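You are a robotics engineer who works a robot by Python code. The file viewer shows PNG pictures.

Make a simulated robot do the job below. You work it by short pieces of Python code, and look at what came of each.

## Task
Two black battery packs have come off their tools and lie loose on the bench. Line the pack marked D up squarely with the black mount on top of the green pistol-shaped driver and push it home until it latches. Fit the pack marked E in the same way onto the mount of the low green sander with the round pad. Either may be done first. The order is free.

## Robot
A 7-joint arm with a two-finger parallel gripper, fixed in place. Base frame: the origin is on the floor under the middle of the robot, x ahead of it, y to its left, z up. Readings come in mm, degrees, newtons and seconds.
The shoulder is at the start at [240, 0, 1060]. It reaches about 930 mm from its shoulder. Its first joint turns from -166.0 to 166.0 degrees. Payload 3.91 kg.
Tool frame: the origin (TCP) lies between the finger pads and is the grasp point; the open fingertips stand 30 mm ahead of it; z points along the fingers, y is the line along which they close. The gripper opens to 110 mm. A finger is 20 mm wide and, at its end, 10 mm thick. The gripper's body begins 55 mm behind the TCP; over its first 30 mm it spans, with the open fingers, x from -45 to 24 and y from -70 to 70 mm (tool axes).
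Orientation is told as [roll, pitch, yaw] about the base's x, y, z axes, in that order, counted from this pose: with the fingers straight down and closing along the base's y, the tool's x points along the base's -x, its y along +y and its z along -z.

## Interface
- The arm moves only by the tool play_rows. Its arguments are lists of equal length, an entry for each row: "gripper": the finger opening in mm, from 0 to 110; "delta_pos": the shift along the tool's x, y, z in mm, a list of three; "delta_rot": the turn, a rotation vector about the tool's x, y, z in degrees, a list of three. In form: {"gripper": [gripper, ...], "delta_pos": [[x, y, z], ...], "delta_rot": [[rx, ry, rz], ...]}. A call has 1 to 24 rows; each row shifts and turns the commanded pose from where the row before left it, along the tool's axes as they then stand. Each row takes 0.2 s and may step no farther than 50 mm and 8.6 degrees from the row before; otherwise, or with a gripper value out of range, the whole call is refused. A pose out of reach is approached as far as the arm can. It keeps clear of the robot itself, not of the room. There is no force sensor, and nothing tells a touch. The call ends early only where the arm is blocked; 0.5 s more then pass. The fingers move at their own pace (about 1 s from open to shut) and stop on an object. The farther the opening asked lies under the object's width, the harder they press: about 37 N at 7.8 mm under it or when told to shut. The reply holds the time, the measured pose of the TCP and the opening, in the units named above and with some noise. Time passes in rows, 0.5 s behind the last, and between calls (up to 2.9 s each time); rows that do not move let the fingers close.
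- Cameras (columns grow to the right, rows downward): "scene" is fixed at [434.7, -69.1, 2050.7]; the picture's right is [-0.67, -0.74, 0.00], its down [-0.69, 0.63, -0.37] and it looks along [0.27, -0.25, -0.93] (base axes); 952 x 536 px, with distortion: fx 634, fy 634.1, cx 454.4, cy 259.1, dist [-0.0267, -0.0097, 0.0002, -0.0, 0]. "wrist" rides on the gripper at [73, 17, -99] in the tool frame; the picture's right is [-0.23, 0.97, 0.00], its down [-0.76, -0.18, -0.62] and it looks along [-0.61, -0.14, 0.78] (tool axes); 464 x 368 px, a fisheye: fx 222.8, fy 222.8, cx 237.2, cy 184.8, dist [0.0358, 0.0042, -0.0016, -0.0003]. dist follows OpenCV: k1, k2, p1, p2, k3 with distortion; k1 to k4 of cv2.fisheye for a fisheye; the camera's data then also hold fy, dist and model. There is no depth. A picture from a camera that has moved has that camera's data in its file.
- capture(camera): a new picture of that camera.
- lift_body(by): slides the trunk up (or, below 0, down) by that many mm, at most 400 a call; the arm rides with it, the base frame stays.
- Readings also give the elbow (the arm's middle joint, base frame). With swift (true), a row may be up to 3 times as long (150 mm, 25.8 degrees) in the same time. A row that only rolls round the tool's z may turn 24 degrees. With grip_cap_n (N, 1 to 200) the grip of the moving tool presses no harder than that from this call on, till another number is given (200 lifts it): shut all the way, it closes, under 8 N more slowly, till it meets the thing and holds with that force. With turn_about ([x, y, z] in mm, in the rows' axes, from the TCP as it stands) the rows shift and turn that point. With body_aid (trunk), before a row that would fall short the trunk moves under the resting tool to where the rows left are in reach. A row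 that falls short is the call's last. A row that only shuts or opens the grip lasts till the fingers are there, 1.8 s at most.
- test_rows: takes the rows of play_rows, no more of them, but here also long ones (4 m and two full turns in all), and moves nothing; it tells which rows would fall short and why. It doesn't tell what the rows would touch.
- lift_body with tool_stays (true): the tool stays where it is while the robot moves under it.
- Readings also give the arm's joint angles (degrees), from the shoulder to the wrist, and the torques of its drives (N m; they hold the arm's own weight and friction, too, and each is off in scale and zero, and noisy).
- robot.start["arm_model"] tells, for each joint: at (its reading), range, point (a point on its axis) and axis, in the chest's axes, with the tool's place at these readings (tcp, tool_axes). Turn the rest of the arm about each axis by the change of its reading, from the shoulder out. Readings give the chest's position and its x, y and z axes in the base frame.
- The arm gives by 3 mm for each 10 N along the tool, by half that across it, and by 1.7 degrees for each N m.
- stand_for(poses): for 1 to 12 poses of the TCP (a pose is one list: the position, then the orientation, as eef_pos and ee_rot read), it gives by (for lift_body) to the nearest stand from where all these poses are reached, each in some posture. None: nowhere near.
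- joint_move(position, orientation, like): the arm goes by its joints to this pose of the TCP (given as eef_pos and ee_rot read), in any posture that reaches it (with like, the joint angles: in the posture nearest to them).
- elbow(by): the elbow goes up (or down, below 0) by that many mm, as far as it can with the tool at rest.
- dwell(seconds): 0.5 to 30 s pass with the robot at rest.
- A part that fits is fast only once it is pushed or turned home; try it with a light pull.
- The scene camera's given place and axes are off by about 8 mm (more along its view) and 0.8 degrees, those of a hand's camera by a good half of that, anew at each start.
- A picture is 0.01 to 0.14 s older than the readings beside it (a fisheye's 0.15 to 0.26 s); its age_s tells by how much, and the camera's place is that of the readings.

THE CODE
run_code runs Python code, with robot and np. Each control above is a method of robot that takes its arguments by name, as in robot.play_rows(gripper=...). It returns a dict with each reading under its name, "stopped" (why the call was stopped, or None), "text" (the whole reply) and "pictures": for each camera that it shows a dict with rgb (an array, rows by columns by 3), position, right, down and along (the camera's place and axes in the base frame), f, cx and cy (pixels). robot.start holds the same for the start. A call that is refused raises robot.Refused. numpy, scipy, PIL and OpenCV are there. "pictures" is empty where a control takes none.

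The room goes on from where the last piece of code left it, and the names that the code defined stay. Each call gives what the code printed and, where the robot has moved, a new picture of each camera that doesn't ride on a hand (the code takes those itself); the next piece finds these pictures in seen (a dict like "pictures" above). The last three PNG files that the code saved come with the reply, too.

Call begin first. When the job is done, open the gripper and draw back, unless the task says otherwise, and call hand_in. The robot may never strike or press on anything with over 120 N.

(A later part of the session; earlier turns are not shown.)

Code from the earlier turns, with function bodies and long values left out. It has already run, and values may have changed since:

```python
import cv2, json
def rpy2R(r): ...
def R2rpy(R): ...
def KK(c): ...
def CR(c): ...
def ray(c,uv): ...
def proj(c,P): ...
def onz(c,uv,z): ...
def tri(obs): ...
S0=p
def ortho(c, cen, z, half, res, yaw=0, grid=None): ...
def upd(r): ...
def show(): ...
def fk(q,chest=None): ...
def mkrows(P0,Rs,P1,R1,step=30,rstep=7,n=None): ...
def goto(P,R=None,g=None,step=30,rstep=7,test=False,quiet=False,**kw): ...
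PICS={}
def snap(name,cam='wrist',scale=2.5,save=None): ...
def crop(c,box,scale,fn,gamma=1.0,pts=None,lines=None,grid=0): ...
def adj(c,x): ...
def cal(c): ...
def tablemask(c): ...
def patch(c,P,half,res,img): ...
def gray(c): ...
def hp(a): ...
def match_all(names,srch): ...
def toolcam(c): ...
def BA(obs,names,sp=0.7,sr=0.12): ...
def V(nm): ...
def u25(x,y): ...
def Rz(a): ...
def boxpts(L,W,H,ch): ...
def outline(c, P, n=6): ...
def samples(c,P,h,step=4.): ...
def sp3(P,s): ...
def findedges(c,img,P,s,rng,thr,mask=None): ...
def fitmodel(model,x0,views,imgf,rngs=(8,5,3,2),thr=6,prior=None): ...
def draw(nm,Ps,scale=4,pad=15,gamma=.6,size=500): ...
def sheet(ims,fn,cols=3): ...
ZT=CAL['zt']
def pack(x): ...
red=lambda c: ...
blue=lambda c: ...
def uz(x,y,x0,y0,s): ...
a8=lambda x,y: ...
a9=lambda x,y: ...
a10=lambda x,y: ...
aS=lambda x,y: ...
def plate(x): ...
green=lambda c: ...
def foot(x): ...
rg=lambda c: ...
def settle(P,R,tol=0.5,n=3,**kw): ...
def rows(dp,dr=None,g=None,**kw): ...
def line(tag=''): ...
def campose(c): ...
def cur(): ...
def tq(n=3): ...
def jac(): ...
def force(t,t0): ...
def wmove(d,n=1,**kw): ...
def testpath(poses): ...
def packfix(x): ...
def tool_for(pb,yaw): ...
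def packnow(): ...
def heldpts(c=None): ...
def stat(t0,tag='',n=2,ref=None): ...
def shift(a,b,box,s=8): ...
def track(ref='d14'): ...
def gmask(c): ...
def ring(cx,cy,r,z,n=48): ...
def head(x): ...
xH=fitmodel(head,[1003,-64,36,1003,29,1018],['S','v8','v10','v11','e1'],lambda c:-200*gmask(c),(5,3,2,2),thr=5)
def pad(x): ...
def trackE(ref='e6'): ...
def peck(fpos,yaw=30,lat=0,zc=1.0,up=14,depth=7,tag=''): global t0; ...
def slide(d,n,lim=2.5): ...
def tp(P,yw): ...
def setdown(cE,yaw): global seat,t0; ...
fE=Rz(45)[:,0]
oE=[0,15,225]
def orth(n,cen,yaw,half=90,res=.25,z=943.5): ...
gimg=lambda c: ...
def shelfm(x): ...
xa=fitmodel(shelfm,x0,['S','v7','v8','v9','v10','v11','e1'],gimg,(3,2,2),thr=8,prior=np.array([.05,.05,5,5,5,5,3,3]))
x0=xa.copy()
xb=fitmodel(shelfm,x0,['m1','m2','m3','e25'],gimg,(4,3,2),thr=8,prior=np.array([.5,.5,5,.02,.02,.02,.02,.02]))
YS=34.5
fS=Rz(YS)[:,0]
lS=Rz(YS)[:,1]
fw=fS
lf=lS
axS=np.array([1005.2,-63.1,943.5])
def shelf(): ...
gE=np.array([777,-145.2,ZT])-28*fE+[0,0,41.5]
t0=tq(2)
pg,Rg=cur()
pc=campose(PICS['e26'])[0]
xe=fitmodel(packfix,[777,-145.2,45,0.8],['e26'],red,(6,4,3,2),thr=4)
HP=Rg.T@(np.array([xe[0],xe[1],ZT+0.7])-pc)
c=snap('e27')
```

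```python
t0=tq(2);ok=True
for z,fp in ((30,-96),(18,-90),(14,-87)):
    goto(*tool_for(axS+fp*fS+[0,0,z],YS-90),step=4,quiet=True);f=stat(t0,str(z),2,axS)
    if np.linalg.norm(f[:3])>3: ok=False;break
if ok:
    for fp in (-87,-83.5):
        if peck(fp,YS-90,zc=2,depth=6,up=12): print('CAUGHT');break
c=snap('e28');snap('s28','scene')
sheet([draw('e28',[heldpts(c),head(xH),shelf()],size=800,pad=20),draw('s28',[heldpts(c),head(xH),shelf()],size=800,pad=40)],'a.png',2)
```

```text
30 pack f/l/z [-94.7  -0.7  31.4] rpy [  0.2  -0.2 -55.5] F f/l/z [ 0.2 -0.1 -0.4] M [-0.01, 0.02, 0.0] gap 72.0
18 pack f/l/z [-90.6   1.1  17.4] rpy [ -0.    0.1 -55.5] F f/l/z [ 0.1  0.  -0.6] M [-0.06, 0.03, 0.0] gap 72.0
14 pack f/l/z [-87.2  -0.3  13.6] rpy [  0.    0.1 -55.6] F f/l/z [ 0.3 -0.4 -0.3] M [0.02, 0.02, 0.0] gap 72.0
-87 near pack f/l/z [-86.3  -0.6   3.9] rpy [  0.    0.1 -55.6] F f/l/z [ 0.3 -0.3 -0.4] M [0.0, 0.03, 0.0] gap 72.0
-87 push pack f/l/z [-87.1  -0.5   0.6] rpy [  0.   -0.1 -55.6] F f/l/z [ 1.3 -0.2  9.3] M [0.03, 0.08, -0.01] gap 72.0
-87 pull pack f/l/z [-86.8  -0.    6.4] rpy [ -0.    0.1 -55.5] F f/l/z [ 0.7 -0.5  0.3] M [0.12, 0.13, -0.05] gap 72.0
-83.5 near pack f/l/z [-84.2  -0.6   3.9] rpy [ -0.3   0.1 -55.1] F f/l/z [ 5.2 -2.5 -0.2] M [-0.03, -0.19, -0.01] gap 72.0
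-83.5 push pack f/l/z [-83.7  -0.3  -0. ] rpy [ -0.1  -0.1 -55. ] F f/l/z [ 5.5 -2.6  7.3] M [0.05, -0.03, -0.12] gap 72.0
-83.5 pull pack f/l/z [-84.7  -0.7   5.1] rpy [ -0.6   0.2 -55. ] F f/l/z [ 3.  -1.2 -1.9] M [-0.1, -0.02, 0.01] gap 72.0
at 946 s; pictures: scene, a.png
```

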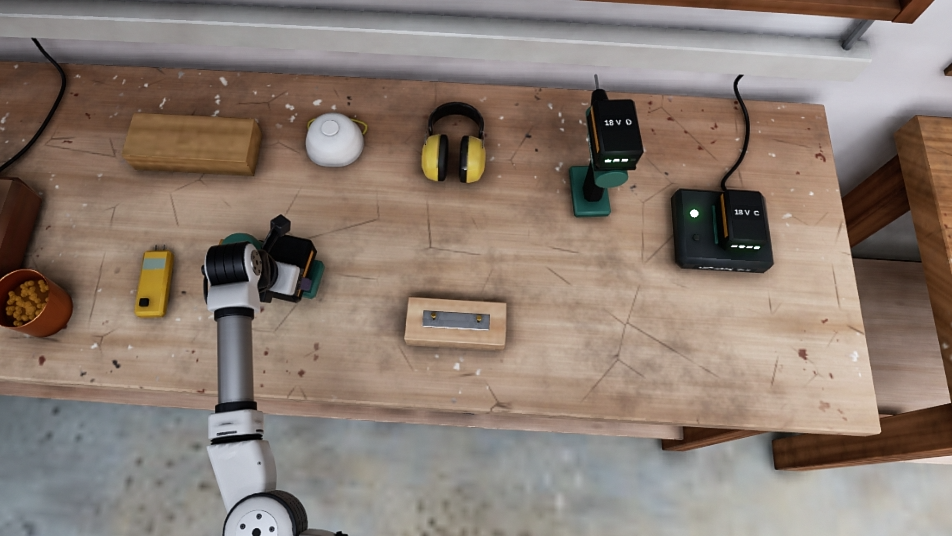

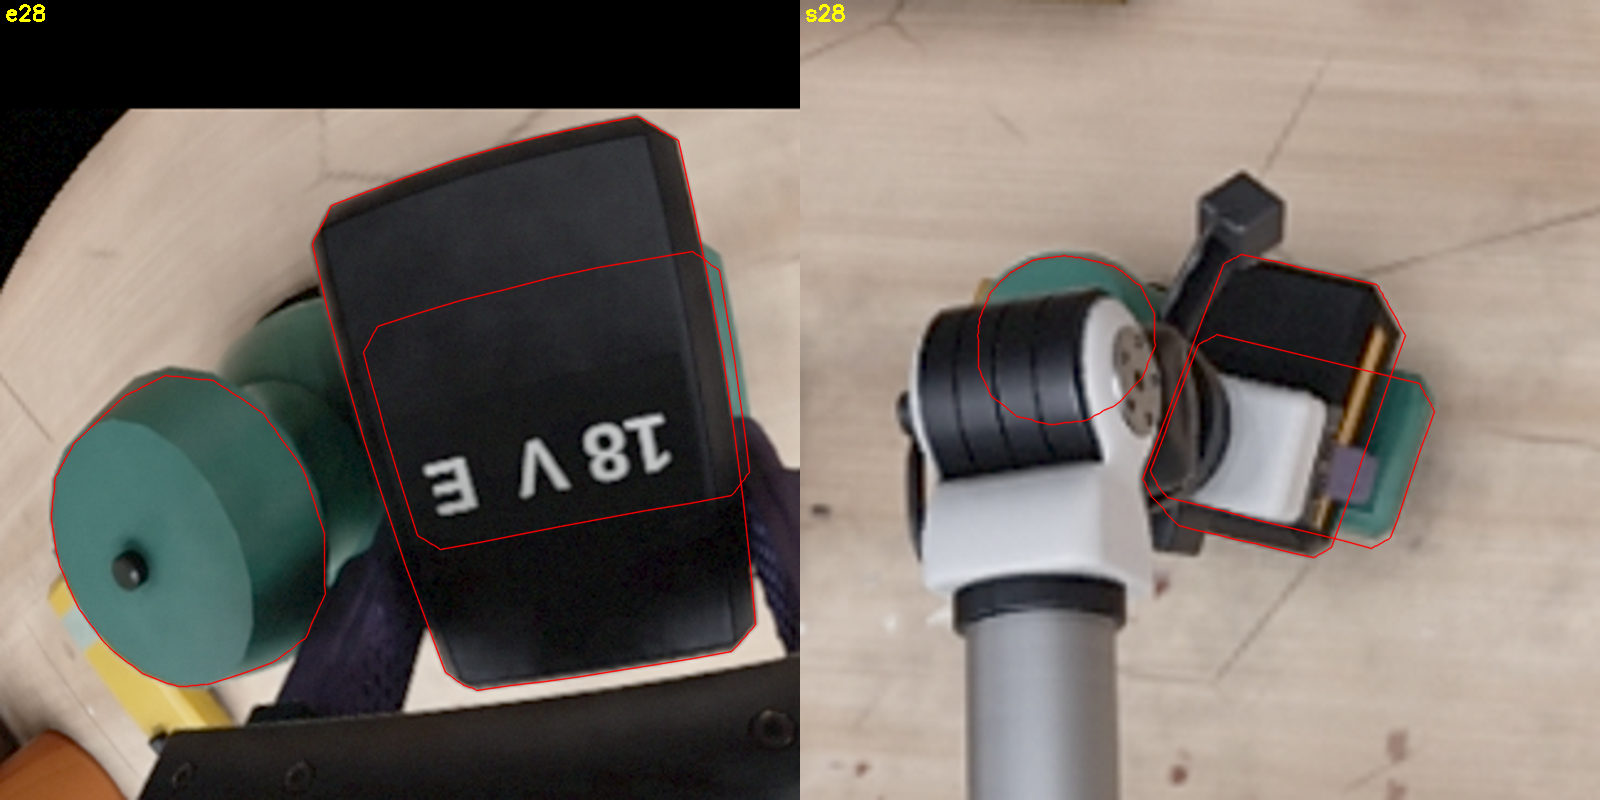

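```python
def trackX(ref):
    c=snap('tmp');s=snap('tmps','scene')
    print('    head-in-wrist',shift(PICS[ref],c,(25,150,85,215),14),'tail-in-wrist',shift(PICS[ref],c,(282,45,315,100),10),'text',shift(PICS[ref],c,(175,130,280,180)),'bench',shift(PICS[ref],c,(330,10,400,70),14),'scene tail',shift(PICS['m3'],s,(308,258,330,304)))
trackX('e28')
for i in range(4):
    wmove([0,0,1.5]);f=stat(t0,'pull',2,axS);trackX('e28')
    if f[2]<-7: break
```

```text
head-in-wrist (-0.01, 0.02) tail-in-wrist (0.01, 0.0) text (-0.0, 0.0) bench (0.01, 0.0) scene tail (-0.25, -0.69)
pull pack f/l/z [-84.8  -0.9   5. ] rpy [ -0.7   0.3 -54.9] F f/l/z [ 1.9 -0.  -3.2] M [-0.06, 0.04, 0.06] gap 72.0
    head-in-wrist (0.18, 0.53) tail-in-wrist (-0.18, 0.19) text (0.01, 0.0) bench (-0.79, 0.73) scene tail (-0.4, -0.9)
pull pack f/l/z [-85.   -0.7   7.8] rpy [ -0.7   0.3 -55. ] F f/l/z [ 2.3 -0.9 -2.8] M [-0.05, 0.05, 0.01] gap 72.0
    head-in-wrist (2.81, -1.79) tail-in-wrist (-0.76, -0.38) text (0.01, 0.0) bench (-2.37, 0.57) scene tail (-0.31, -1.0)
pull pack f/l/z [-84.7   0.1   8.7] rpy [ -0.7   0.3 -55. ] F f/l/z [ 1.   0.1 -3. ] M [-0.15, 0.0, 0.03] gap 72.0
    head-in-wrist (4.2, -4.0) tail-in-wrist (-0.92, -0.09) text (0.01, 0.0) bench (-2.05, 0.17) scene tail (-0.33, -0.97)
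pull pack f/l/z [-84.9  -0.3   8.7] rpy [ -0.8   0.3 -55. ] F f/l/z [ 1.2  0.2 -3.3] M [-0.07, 0.01, 0.05] gap 72.0
    head-in-wrist (4.68, -2.72) tail-in-wrist (-1.19, -0.09) text (0.01, 0.01) bench (-3.03, 0.91) scene tail (-4.26, -2.34)
at 951 s; pictures: scene
```

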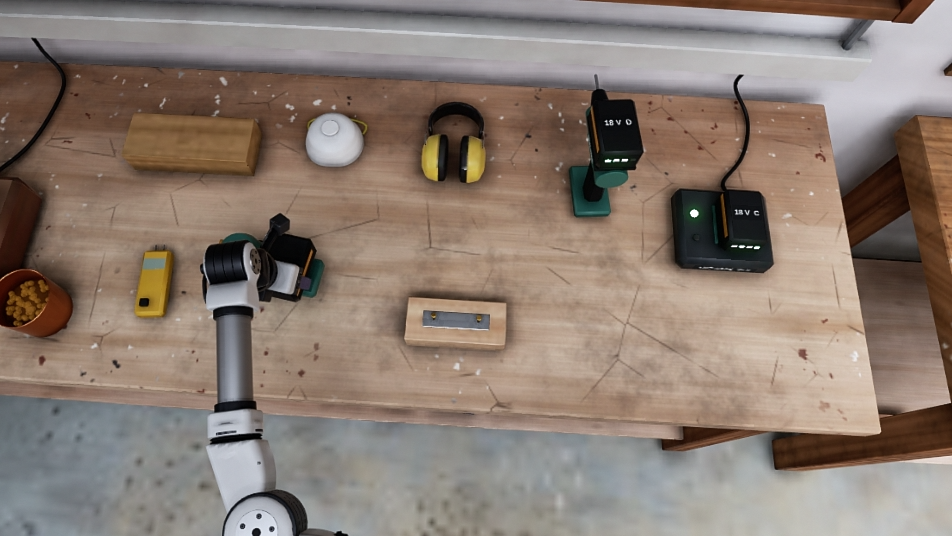

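```python
wmove(-4*fS+[0,0,-1],3);stat(t0,'back',2,axS)
wmove(-14*fS,4);stat(t0,'back',2,axS)
goto(*tool_for(axS-120*fS+[0,0,90],YS-90),step=10)
goto(*tool_for([740,-260,1040],YS-60),step=20)
upd(robot.dwell(seconds=0.5));snap('m4','scene')
x0=xb.copy();x0[2]=35.5
xc=fitmodel(shelfm,x0,['m4'],gimg,(4,3,2),thr=8,prior=np.array([.5,.5,5,.02,.02,.02,.02,.02]))
print(shift(S0,PICS['m4'],(216,228,246,262)),shift(S0,PICS['m4'],(216,278,256,305)))
sheet([orth(n,axS-63.7*fS,YS) for n in ['m3','m4']],'a.png',2)
```

```text
back pack f/l/z [-87.   -2.1  10.4] rpy [ -0.4   0.2 -55.2] F f/l/z [ 5.9 -2.8  0.4] M [-0.04, -0.06, -0.06] gap 72.0
back pack f/l/z [-100.9   -0.3   10.8] rpy [ -0.4   0.2 -55. ] F f/l/z [ 5.4 -2.8  1. ] M [-0.02, -0.11, -0.05] gap 72.0
at [ 890.  -110.  1077.5] [-0.3, 15.4, 124.6] err [-0.7 -0.8  2.6] 0.56 q [-28.8, 96.5, 81.0, 69.4, 83.5, 85.6, 13.7] elb [567.9, 140.8, 1206.9] gap 72.0
at [ 717.9 -249.  1081.9] [0.2, 14.7, 154.6] err [ 2.4 -0.2  0.4] 0.47 q [-25.8, 104.0, 83.2, 103.5, 86.5, 84.2, -53.8] elb [570.0, 119.1, 1249.3] gap 72.0
[1005.8, -61.9, 38.8, 134.3, 70.8, 25.7, 6.3, 943.3] med 0.13 [40]
(-0.6, 0.13) (-0.24, 0.12)
at 961 s; pictures: scene, a.png
```

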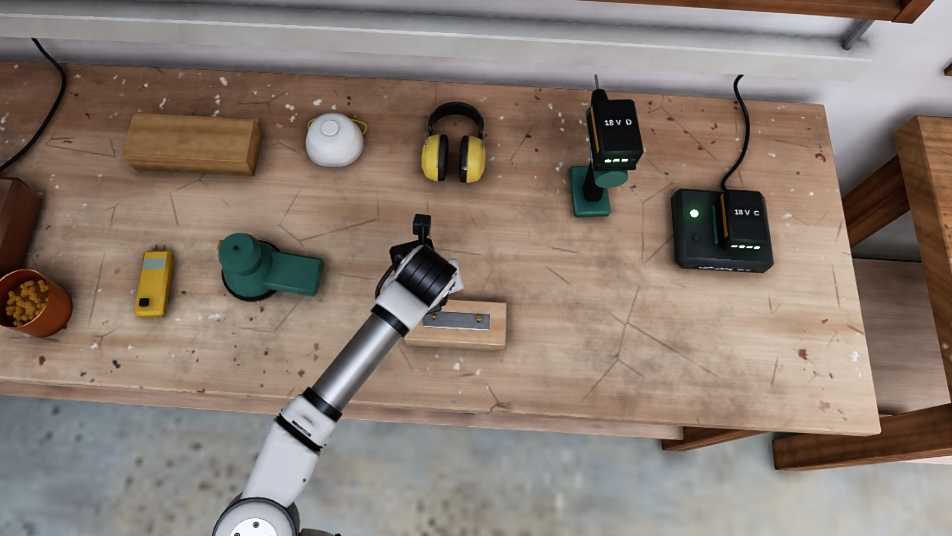

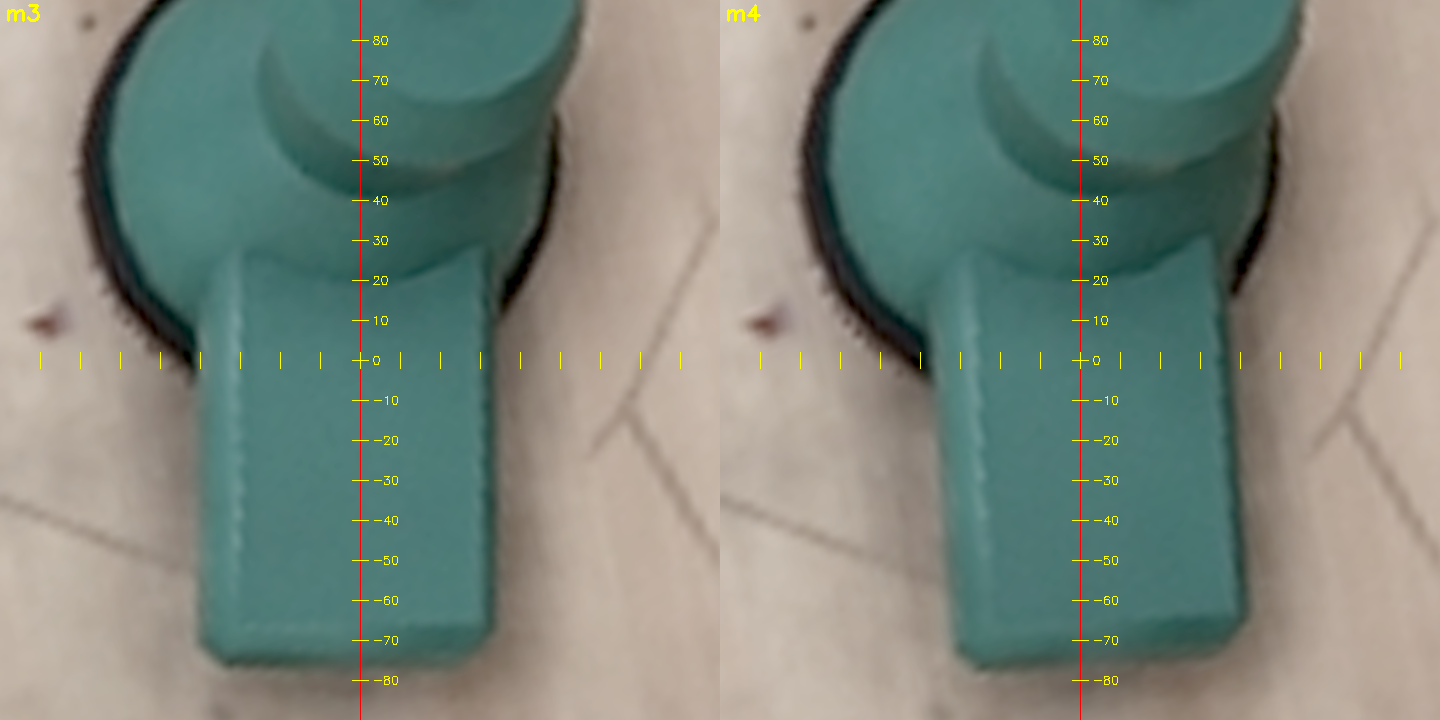

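```python
def sander_pose(nm,guess):
    global YS,fS,lS,fw,lf,axS,xH
    ref=lambda n:np.r_[fitmodel(head,xH0,[n],gimg,(3,2,2),thr=5,prior=np.array([5,5,.02,.02,.02,.02]))[:2]]
    d=ref(nm)-H_S
    x0=xb.copy();x0[:2]=np.array([1005.3,-63.1])+d;x0[2]=guess
    x=fitmodel(shelfm,x0,[nm],gimg,(4,3,2),thr=8,prior=np.array([.05,.05,5,.02,.02,.02,.02,.02]))
    YS=x[2]+YOFF;fS=Rz(YS)[:,0];lS=Rz(YS)[:,1];fw=fS;lf=lS;axS=np.r_[x[:2],943.5];xH=xH0.copy();xH[:2]+=d
    print('sander',axS,YS)
xH0=xH.copy();H_S=fitmodel(head,xH0,['S'],gimg,(3,2,2),thr=5,prior=np.array([5,5,.02,.02,.02,.02]))[:2];YOFF=0
sander_pose('S',30);sander_pose('m3',34.4);sander_pose('m4',38.6)
```

```text
[1005.2, -62.7, 36.8, 996.6, 29.4, 1016.4] med 0.23 [23]
[1005.2, -62.7, 36.8, 996.6, 29.4, 1016.4] med 0.23 [23]
[1005.3, -63.1, 29.8, 134.3, 70.8, 25.7, 6.3, 943.3] med 0.25 [40]
sander [1005.3  -63.1  943.5] 29.828108460268616
[1005.0, -62.9, 36.8, 996.6, 29.4, 1016.4] med 0.2 [24]
[1005.1, -63.3, 34.6, 134.3, 70.8, 25.7, 6.3, 943.3] med 0.24 [41]
sander [1005.1  -63.3  943.5] 34.6081079659551
[1005.6, -62.5, 36.8, 996.6, 29.4, 1016.4] med 0.17 [22]
[1005.7, -62.9, 38.4, 134.3, 70.8, 25.7, 6.3, 943.3] med 0.24 [40]
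sander [1005.7  -62.9  943.5] 38.401032617491836
at 961 s; pictures: none, as the robot has not moved
```

```python
goto(*tool_for(axS-115*fS+[0,0,90],YS-90),step=20,rstep=6)
goto(*tool_for(axS-100*fS+[0,0,30],YS-90),step=8)
goto(*tool_for(axS-93*fS+[0,0,7],YS-90),step=4);t0=tq(3);stat(t0,'free',1,axS)
for i in range(8):
    wmove([0,0,-1.0]);f=stat(t0,'down',2,axS)
    if f[2]>1.2: break
print(slide(1.2*fS,12,1.5))
c=snap('e29');snap('s29','scene')
sheet([draw('e29',[heldpts(c),head(xH),shelf()],size=800,pad=20),draw('s29',[heldpts(c),head(xH),shelf()],size=800,pad=40)],'a.png',2)
```

```text
at [ 895.8 -112.9 1074.6] [0.3, 14.9, 129.2] err [-2.7  0.6 -0.4] 0.46 q [-27.5, 97.4, 82.7, 67.5, 83.1, 85.0, 10.0] elb [569.0, 131.0, 1212.0] gap 72.0
at [ 911.1 -104.1 1014.5] [0.2, 15.2, 128.6] err [ 0.8  0.1 -0.4] 0.25 q [-27.4, 92.7, 85.5, 65.8, 85.8, 80.3, 13.1] elb [574.5, 132.5, 1179.9] gap 72.0
at [ 916.3 -100.9  993.6] [0.2, 15.1, 128.7] err [ 0.5 -1.   1.6] 0.13 q [-26.9, 91.1, 86.6, 64.3, 86.6, 79.0, 14.3] elb [576.9, 132.0, 1170.1] gap 72.0
free pack f/l/z [-93.2  -1.    8.7] rpy [  0.    0.  -51.7] F f/l/z [ 0.  -0.1 -0.1] M [-0.02, -0.01, 0.02] gap 72.0
down pack f/l/z [-93.3  -1.2   6.4] rpy [ -0.    0.  -51.7] F f/l/z [ 0.2 -0.4 -0.5] M [0.06, 0.04, 0.02] gap 72.0
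down pack f/l/z [-93.1  -1.1   5.7] rpy [  0.   -0.  -51.7] F f/l/z [0.3 0.3 0.4] M [-0.02, 0.1, 0.05] gap 72.0
down pack f/l/z [-92.8  -0.7   4. ] rpy [ -0.    0.  -51.7] F f/l/z [ 0.2 -0.2  0. ] M [0.05, 0.03, 0.04] gap 72.0
down pack f/l/z [-93.3  -0.7   2.5] rpy [  0.    0.  -51.7] F f/l/z [ 0.5 -0.2  0. ] M [0.02, 0.12, 0.01] gap 72.0
down pack f/l/z [-92.9  -0.3   1.6] rpy [ -0.    0.  -51.7] F f/l/z [ 0.5 -0.4  0.5] M [0.04, 0.06, 0.03] gap 72.0
down pack f/l/z [-92.7  -0.4   2.2] rpy [  0.    0.  -51.7] F f/l/z [ 0.1 -0.   0.6] M [-0.04, 0.03, 0.02] gap 72.0
down pack f/l/z [-92.9  -0.9   1.7] rpy [ -0.   -0.1 -51.7] F f/l/z [ 0.9 -0.4  4.3] M [-0.07, 0.09, 0.01] gap 72.0
slide pack f/l/z [-92.1  -0.4   1.6] rpy [  0.   -0.1 -51.7] F f/l/z [ 0.5 -0.2  4.6] M [-0.06, -0.02, 0.04] gap 72.0
slide pack f/l/z [-91.3  -0.7   1.4] rpy [  0.   -0.1 -51.8] F f/l/z [-1.3 -0.1  4.4] M [-0.06, -0.0, 0.02] gap 72.0
slide pack f/l/z [-89.9   0.2   1.5] rpy [  0.   -0.1 -51.7] F f/l/z [-0.7 -0.   4.2] M [-0.05, 0.01, 0.04] gap 72.0
slide pack f/l/z [-88.3   0.4   2.5] rpy [ -0.   -0.1 -51.7] F f/l/z [-0.1 -0.3  4.2] M [0.06, 0.18, -0.05] gap 72.0
slide pack f/l/z [-87.3  -0.9   2.2] rpy [ -0.   -0.1 -51.7] F f/l/z [-0.3 -0.5  4. ] M [0.1, 0.04, 0.07] gap 72.0
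slide pack f/l/z [-85.6   0.    1.6] rpy [  0.   -0.1 -51.8] F f/l/z [-0.  -0.3  4.3] M [0.06, 0.15, -0.09] gap 72.0
slide pack f/l/z [-83.7  -1.    2.2] rpy [  0.   -0.1 -51.8] F f/l/z [-0.7 -0.3  4.3] M [0.04, 0.23, -0.1] gap 72.0
slide pack f/l/z [-83.4  -0.3   1.5] rpy [  0.   -0.1 -51.8] F f/l/z [-0.5 -0.4  4.1] M [0.0, 0.1, -0.03] gap 72.0
slide pack f/l/z [-82.9  -0.7   1.5] rpy [  0.   -0.1 -51.6] F f/l/z [-2.8  1.1  3.3] M [0.05, 0.13, 0.03] gap 72.0
True
at 993 s; pictures: scene, a.png
```

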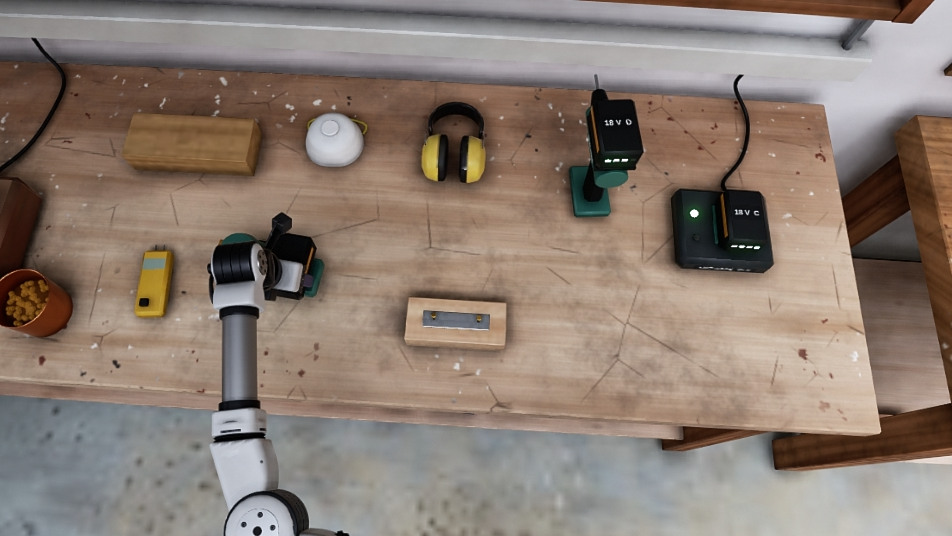

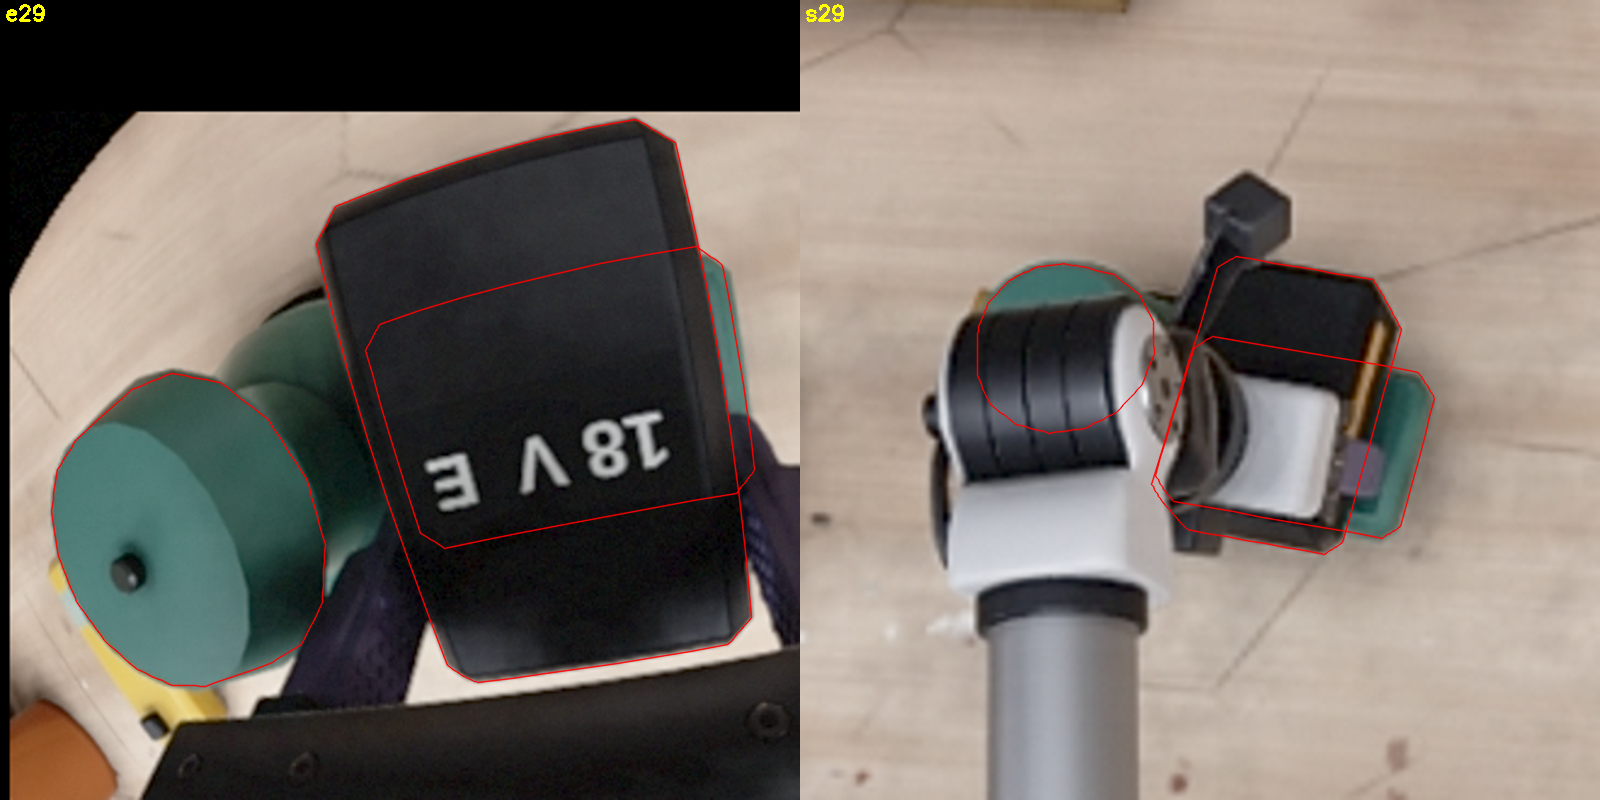

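```python
wmove(-1.0*fS);stat(t0,'ease',2,axS)
wmove([0,0,-10],5);stat(t0,'push',2,axS);trackX('e29')
wmove([0,0,11],5);stat(t0,'unload',2,axS);trackX('e29')
for i in range(3):
    wmove(-2*fS);f=stat(t0,'back',2,axS);trackX('e29')
    if f[:3]@fS>4: break
```

```text
ease pack f/l/z [-83.4  -0.7   1.5] rpy [  0.   -0.1 -51.7] F f/l/z [0.  0.2 4. ] M [-0.05, 0.1, 0.01] gap 72.0
push pack f/l/z [-82.6  -0.3   0.5] rpy [  0.3  -0.2 -51.8] F f/l/z [ 0.4 -0.8 19.1] M [0.08, -0.03, -0.01] gap 72.0
    head-in-wrist (-0.1, 0.0) tail-in-wrist (-0.01, -0.02) text (0.01, 0.02) bench (0.25, -0.92) scene tail (-4.55, -2.51)
unload pack f/l/z [-83.2  -0.3   1.5] rpy [  0.1  -0.1 -51.8] F f/l/z [ 0.2 -0.3  1.3] M [0.02, 0.07, 0.02] gap 72.0
    head-in-wrist (-0.06, -0.0) tail-in-wrist (0.02, -0.05) text (0.01, 0.0) bench (0.42, -0.54) scene tail (-4.6, -2.8)
back pack f/l/z [-85.    0.1   2.4] rpy [  0.1   0.  -51.7] F f/l/z [ 0.2  0.  -0. ] M [0.02, 0.02, 0.01] gap 72.0
    head-in-wrist (-2.14, -0.51) tail-in-wrist (-1.12, 0.4) text (0.0, -0.01) bench (-2.24, -1.01) scene tail (-1.1, -1.26)
back pack f/l/z [-86.8  -0.3   2.4] rpy [  0.    0.  -51.7] F f/l/z [-0.2  0.1 -0.1] M [-0.03, -0.01, 0.05] gap 72.0
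    head-in-wrist (-3.06, 0.5) tail-in-wrist (-1.02, -0.36) text (0.01, -0.01) bench (-4.41, -0.33) scene tail (-0.46, -1.71)
back pack f/l/z [-88.8  -0.8   2.7] rpy [  0.1  -0.1 -51.7] F f/l/z [ 0.4 -0.2  0.9] M [0.02, 0.09, 0.02] gap 72.0
    head-in-wrist (-4.47, 2.36) tail-in-wrist (-3, -10, 'edge') text (0.01, -0.01) bench (-4.74, 0.34) scene tail (-0.98, -1.49)
at 1004 s; pictures: scene
```

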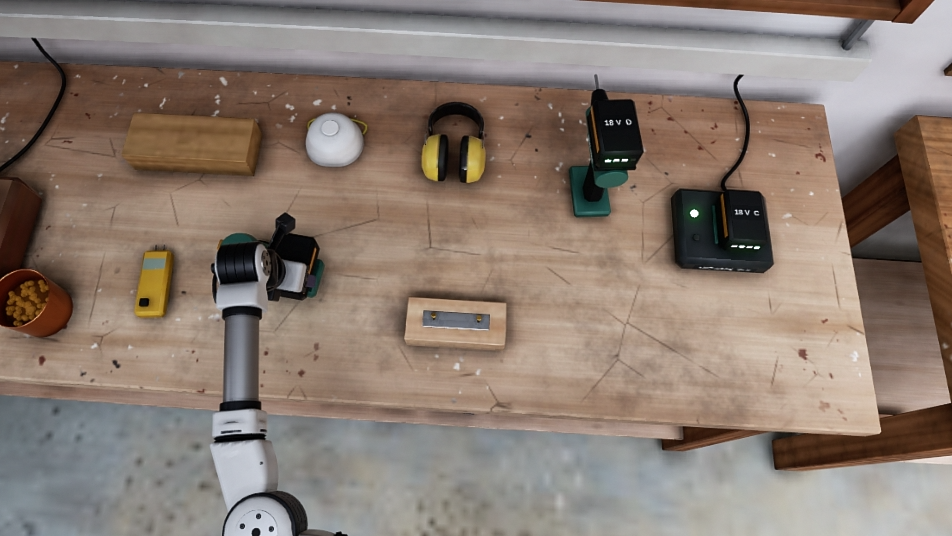

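```python
wmove(-14*fS+[0,0,3],4)
goto(*tool_for(axS-120*fS+[0,0,90],YS-90),step=10,quiet=True)
goto(*tool_for([760,-250,1040],YS-45),step=20,quiet=True)
goto(*tool_for([760,-250,1040],YS),step=20,quiet=True)
upd(robot.dwell(seconds=0.5));snap('m5','scene');sander_pose('m5',YS)
goto(*tool_for(axS-150*fS+[0,0,80],YS),step=20,quiet=True)
goto(*tool_for(axS-150*fS+[0,0,14],YS),step=10)
for fp in (-149,-146,-143,-140,-137,-134,-131,-128):
    if peck(fp,YS,zc=1,depth=2.5): print('CAUGHT');break
```

```text
[1005.7, -62.3, 36.8, 996.6, 29.4, 1016.4] med 0.23 [25]
[1005.8, -62.8, 37.3, 134.3, 70.8, 25.7, 6.3, 943.3] med 0.23 [40]
sander [1005.8  -62.8  943.5] 37.29307647826827
at [ 865.6 -171.3  998.9] [0.2, 15.3, -142.5] err [ 0.3 -1.  -0.1] 0.25 q [-17.2, 102.4, 100.2, 74.0, 90.6, 84.4, -94.0] elb [585.1, 67.4, 1225.4] gap 72.0
-149 near pack f/l/z [-149.9    0.6    2.4] rpy [-0.   0.1 37.6] F f/l/z [-0.   0.2 -0.3] M [-0.03, -0.02, -0.04] gap 72.0
-149 push pack f/l/z [-149.     0.2    1.3] rpy [-0.  -0.4 37.6] F f/l/z [ 0.5 -0.7  6.6] M [0.18, -0.12, -0.01] gap 72.0
-149 pull pack f/l/z [-148.5   -0.     3.7] rpy [ 0.   0.1 37.6] F f/l/z [ 0.3 -0.4 -0.1] M [0.07, 0.07, 0.0] gap 72.0
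-146 near pack f/l/z [-144.5   -0.2    3.1] rpy [ 0.1 -0.2 37.1] F f/l/z [ 0.3 -0.4 -0.1] M [0.05, 0.06, 0.03] gap 72.0
-146 push pack f/l/z [-145.4   -0.3    1.1] rpy [ 0.  -0.6 37.1] F f/l/z [ 0.5 -1.2  6.9] M [0.16, -0.02, 0.02] gap 72.0
-146 pull pack f/l/z [-144.9   -0.3    4.9] rpy [ 0.1 -0.1 37.1] F f/l/z [ 0.3 -0.1  0.3] M [0.01, 0.06, 0.02] gap 72.0
-143 near pack f/l/z [-141.9   -0.     1.8] rpy [-0.1  0.1 37.3] F f/l/z [ 0.1  0.1 -0.4] M [0.01, -0.04, 0.02] gap 72.0
-143 push pack f/l/z [-141.8    1.7    0.7] rpy [ 0.  -0.4 37.3] F f/l/z [ 1.  -0.5  6.5] M [0.17, -0.16, -0.12] gap 72.0
-143 pull pack f/l/z [-141.8    1.4    4. ] rpy [-0.2  0.1 37.5] F f/l/z [-0.2 -0.1  0.3] M [0.03, -0.02, -0.01] gap 72.0
-140 near pack f/l/z [-139.8   -0.6    3.2] rpy [-0.2  0.1 37.4] F f/l/z [ 0.2 -0.3 -0. ] M [0.06, 0.04, 0.04] gap 72.0
-140 push pack f/l/z [-140.4    1.2    0.1] rpy [ 0.1 -0.4 37.4] F f/l/z [ 0.3 -0.7  7.5] M [0.18, -0.06, 0.03] gap 72.0
-140 pull pack f/l/z [-139.8    0.6    5.2] rpy [ 0.1 -0.  37.4] F f/l/z [ 0.3 -0.4 -0.1] M [0.06, 0.05, 0.05] gap 72.0
-137 near pack f/l/z [-136.     0.5    2.6] rpy [ 0.1  0.1 37.4] F f/l/z [ 0.1 -0.8  0.2] M [0.13, -0.01, 0.05] gap 72.0
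-137 push pack f/l/z [-136.7   -0.3    0.6] rpy [ 0.1 -0.2 37. ] F f/l/z [-1.4 -0.8  7.7] M [0.25, -0.07, 0.06] gap 72.0
-137 pull pack f/l/z [-136.4    0.3    4.4] rpy [ 0.1 -0.1 36.9] F f/l/z [ 0.3 -0.5 -0. ] M [0.12, 0.05, 0.01] gap 72.0
-134 near pack f/l/z [-134.8    0.     2.8] rpy [ 0.1  0.2 37.4] F f/l/z [ 0.5 -0.6  0. ] M [0.11, 0.09, 0.02] gap 72.0
-134 push pack f/l/z [-134.4   -1.1    0.8] rpy [ 0.1 -0.2 37.4] F f/l/z [ 0.4 -1.   6.5] M [0.21, -0.04, 0.07] gap 72.0
-134 pull pack f/l/z [-135.    -0.9    5. ] rpy [ 0.1  0.3 37.5] F f/l/z [ 0.3 -0.1 -0.1] M [0.03, 0.07, 0.02] gap 72.0
-131 near pack f/l/z [-130.7   -0.5    2.8] rpy [-0.3 -0.1 37.5] F f/l/z [ 0.2  0.1 -0.3] M [-0.03, -0.01, -0.03] gap 72.0
-131 push pack f/l/z [-130.6    0.5    1. ] rpy [ 0.  -0.5 37.4] F f/l/z [ 1.3 -0.7  6.3] M [0.31, 0.02, -0.02] gap 72.0
-131 pull pack f/l/z [-130.7    0.2    4.5] rpy [-0.3 -0.1 37.5] F f/l/z [ 0.2  0.2 -0.2] M [-0.03, 0.04, -0.04] gap 72.0
-128 near pack f/l/z [-127.6   -0.1    2.3] rpy [ 0.3 -0.3 37. ] F f/l/z [ 0.3 -0.4  0. ] M [0.07, 0.05, 0.02] gap 72.0
-128 push pack f/l/z [-127.8    1.4    0.2] rpy [ 0.1 -0.4 37. ] F f/l/z [ 0.2 -1.1  6.8] M [0.08, 0.01, 0.04] gap 72.0
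-128 pull pack f/l/z [-127.5    0.1    5.1] rpy [ 0.2 -0.2 37. ] F f/l/z [0.3 0.6 0.2] M [-0.14, 0.04, -0.03] gap 72.0
at 1081 s; pictures: scene
```

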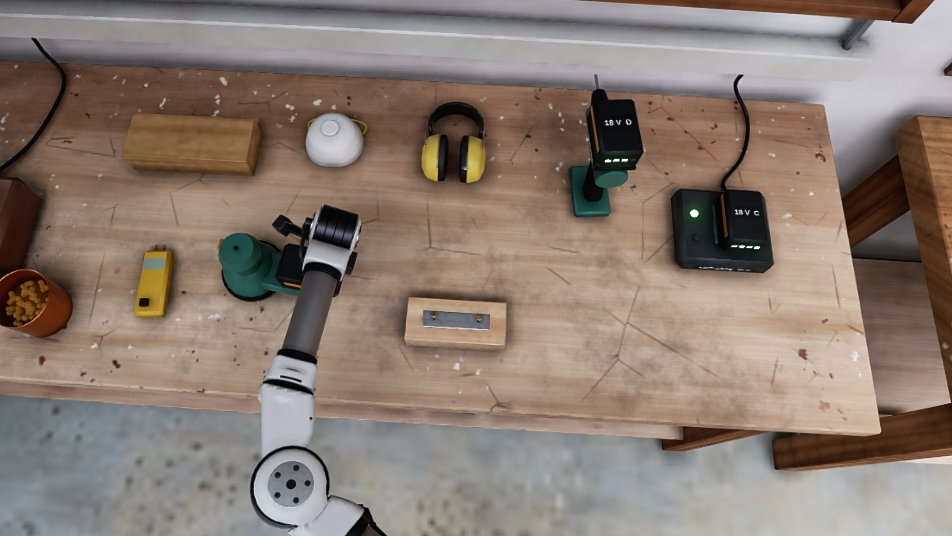

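```python
wmove([0,0,10],2)
goto(*tool_for(axS-150*fS+[0,0,90],YS),step=12,quiet=True)
goto(*tool_for([777,-145,1035],45),step=20,rstep=6,quiet=True)
goto(*tool_for([560,-420,1035],45),step=25,rstep=6,quiet=True)
pE=setdown(np.array([540,-400,ZT]),45);print(pE)
goto([640,-320,1080],[0,10,225],quiet=True)
for yw in (165,105,45): goto([680,-280,1080],[0,0,yw],rstep=7.5,quiet=True)
P1=axS-190*fS;P1[2]=1060;P2=axS-165*fS;P2[2]=965
print(testpath([(P1,[0,-45,YS]),(P2,[0,-45,YS])]))
snap('m6','scene');sander_pose('m6',YS)
```

```text
at [ 524.3 -419.5  952.5] [0.4, 15.2, -134.6] err [ 3.  -0.2  0.5] 0.17 q [13.9, 104.4, 103.5, 99.4, 84.1, 88.5, -156.2] elb [569.0, -117.3, 1236.1] gap 72.0
at [ 520.4 -420.5  942.3] [0.4, 15.2, -134.6] err [-0.8 -1.2 -1.2] 0.17 q [14.4, 103.6, 104.3, 99.6, 84.9, 87.8, -157.0] elb [571.6, -119.1, 1231.9] gap 72.0
0 pack f/l/z [-1.3 -0.1  1.5] rpy [-0.  -0.1 45. ] F f/l/z [ 0.2 -0.1  0.1] M [-0.02, 0.02, -0.04] gap 72.0
1 pack f/l/z [-0.9 -0.3  1.3] rpy [ 0.1 -0.2 45. ] F f/l/z [ 0.7 -0.1  3.5] M [-0.04, 0.09, -0.04] gap 72.0
at [ 521.  -419.1 1054.1] [0.1, 15.2, -134.7] err [ 0.6  0.8 -0.7] 0.06 q [12.4, 112.2, 95.5, 97.7, 75.6, 95.6, -152.9] elb [561.2, -102.4, 1286.6] gap 109.9
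[ 539.5 -400.8  899.8]
every row is in reach
[1005.5, -62.5, 36.8, 996.6, 29.4, 1016.4] med 0.18 [23]
[1005.6, -62.9, 35.8, 134.3, 70.8, 25.7, 6.3, 943.3] med 0.25 [42]
sander [1005.6  -62.9  943.5] 35.784676592128406
at 1110 s; pictures: scene
```

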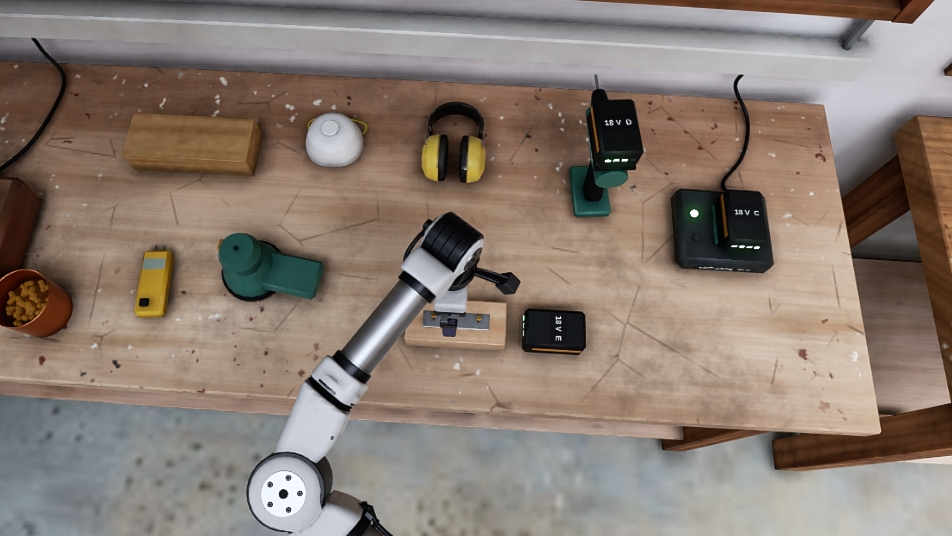

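```python
P1=axS-190*fS;P1[2]=1060;P2=axS-160*fS;P2[2]=975
goto(P1,[0,-42,YS],step=20,rstep=6);goto(P2,[0,-42,YS],step=10)
upd(robot.dwell(seconds=0.5));c=snap('m7');crop(c,(140,40,340,240),5,'b.png',0.6)
goto(P1,[0,-42,YS],step=15,quiet=True)
fE=Rz(225)[:,0];gE=np.r_[pE[:2],ZT]+4*fE+[0,0,37];oE=[0,15,45]
goto(gE+[0,0,130],oE,step=25,rstep=6)
goto(gE+[0,0,60],oE,step=15)
upd(robot.dwell(seconds=0.5));snap('e30')
xe=fitmodel(packfix,[pE[0],pE[1],45,0.8],['e30'],blue,(4,3,2),thr=4)
sheet([draw('e30',[packfix(xe)],size=700)],'a.png',1)
```

```text
at [ 851.8 -173.9 1060. ] [0.4, -41.9, 35.7] err [0.3 0.1 0. ] 0.33 q [-16.7, 107.8, 100.3, 88.5, 112.0, 92.8, 73.1] elb [582.2, 66.3, 1259.2] gap 109.9
at [ 876.3 -157.4  974.8] [-0.4, -42.0, 36.2] err [ 0.4 -0.9 -0.2] 0.27 q [-16.5, 100.5, 106.0, 85.6, 119.0, 86.6, 71.2] elb [588.8, 70.6, 1212.3] gap 109.9
at [ 537.  -402.6 1067.8] [0.3, 14.9, 44.9] err [0.3 1.  2.3] 0.4 q [-3.2, 92.8, 76.7, 102.1, 75.6, 90.4, 34.4] elb [601.4, -15.4, 1185.2] gap 109.9
at [ 537.6 -403.8  994.2] [-0.2, 14.8, 44.7] err [ 0.9 -0.2 -1.3] 0.36 q [-4.2, 87.6, 83.4, 104.4, 82.3, 84.8, 35.1] elb [602.1, -7.8, 1148.1] gap 109.9
[538.7, -403.8, 45.1, 0.6] med 0.03 [146]
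at 1123 s; pictures: scene, b.png, a.png
```

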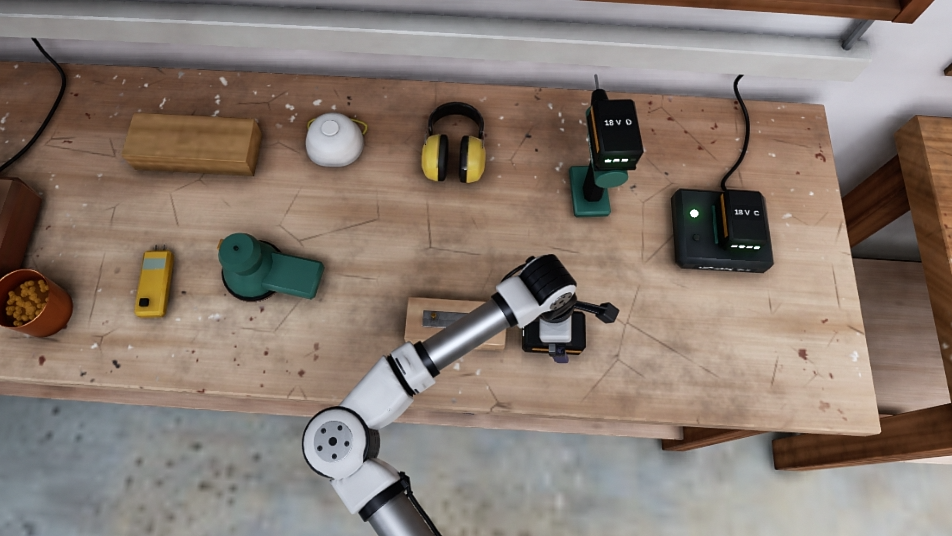

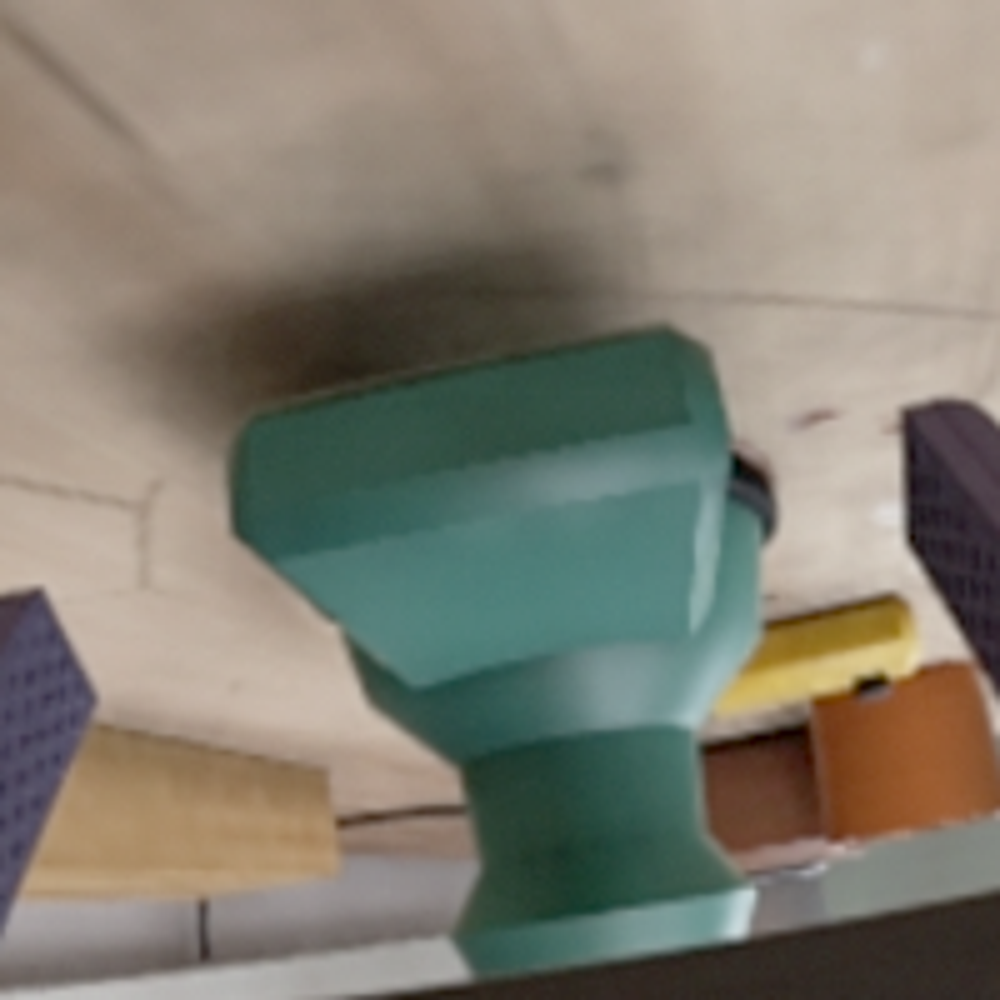

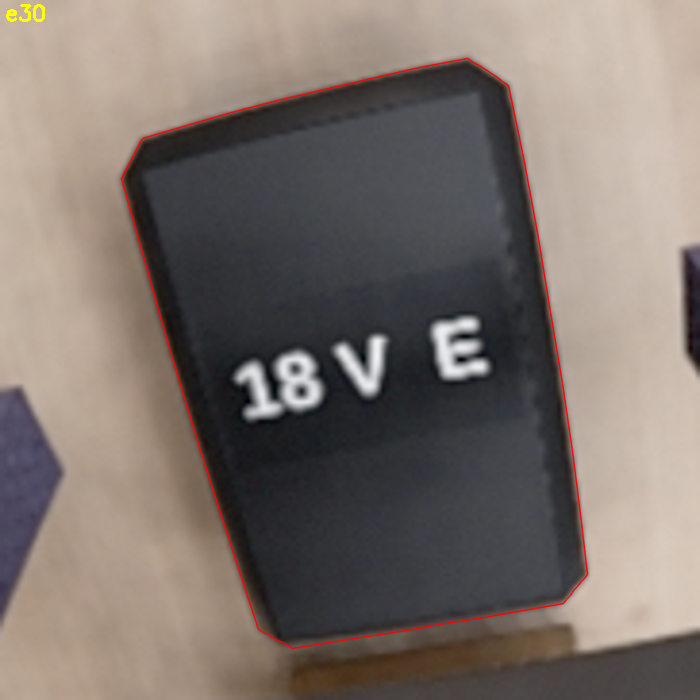

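```python
gE=np.array([539,-402.6,ZT])+12*fE+[0,0,37]
goto(gE+[0,0,15],oE,step=12);t0=tq(2)
goto(gE+[0,0,0.5],oE,step=5);print(force(tq(2),t0))
rows([[0,0,0]],g=0);upd(robot.dwell(seconds=0.5));line('closed')
snap('e31');pg,Rg=cur();pc=campose(PICS['e31'])[0];print(pg,pc,R2rpy(Rg))
xe=fitmodel(packfix,[539,-402.6,45,0.8],['e31'],blue,(6,4,3,2),thr=4)
HP=Rg.T@(np.array([xe[0],xe[1],ZT+0.7])-pc);HR=Rg.T@Rz(225);print(HP)
goto(pg+[0,0,140],oE,step=15,quiet=True)
for yw,P in [(280,[640,-310,1040]),(335,[740,-230,1040]),(360+YS,[810,-190,1040])]:
    r=goto(*tool_for(P,yw),step=20,rstep=6,quiet=True)
goto(*tool_for(axS-150*fS+[0,0,70],YS),step=20,quiet=True)
goto(*tool_for(axS-150*fS+[0,0,12],YS),step=10)
upd(robot.dwell(seconds=0.5));c=snap('e32',save='b.png');snap('s32','scene')
sheet([draw('e32',[heldpts(c),shelf()],size=800,pad=20),draw('s32',[heldpts(c),head(xH),shelf()],size=800,pad=40)],'a.png',2)
```

```text
at [ 529.3 -412.   950.9] [-0.2, 15.3, 45.2] err [-1.2 -0.9  0.4] 0.44 q [-3.6, 83.0, 86.9, 104.7, 87.6, 82.0, 34.3] elb [597.9, -11.5, 1121.6] gap 109.9
at [ 529.8 -410.8  935.4] [0.3, 15.0, 45.0] err [-0.7  0.3 -0.6] 0.25 q [-3.6, 82.1, 88.4, 104.3, 88.5, 81.2, 35.1] elb [599.9, -12.1, 1114.6] gap 109.9
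[ 0.3 -0.2 -0.2  0.   0.1  0. ]
closed 1129.1 [530.3, -410.5, 935.2] [0.3, 15.0, 45.0] [-3.6, 82.1, 88.4, 104.3, 88.5, 81.2, 35.1] [ 529.8 -410.9  934.8] [0.57, 15.76, -10.04, 2.21, -0.42, -0.32, 0.08] 71.9
[ 529.9 -410.9  935.5] [ 529.  -409.2  935. ] [ 0.2 15.  45. ]
[537.2, -401.3, 44.8, 1.8] med 0.02 [103]
[-20.3  -0.3  31.6]
at [ 893.  -143.2  991.8] [0.6, 14.8, -143.7] err [-0.2  0.9  0.5] 0.6 q [-18.4, 96.7, 95.1, 68.6, 96.7, 86.3, -86.8] elb [593.4, 79.2, 1196.8] gap 71.9
at 1143 s; pictures: scene, b.png, a.png
```

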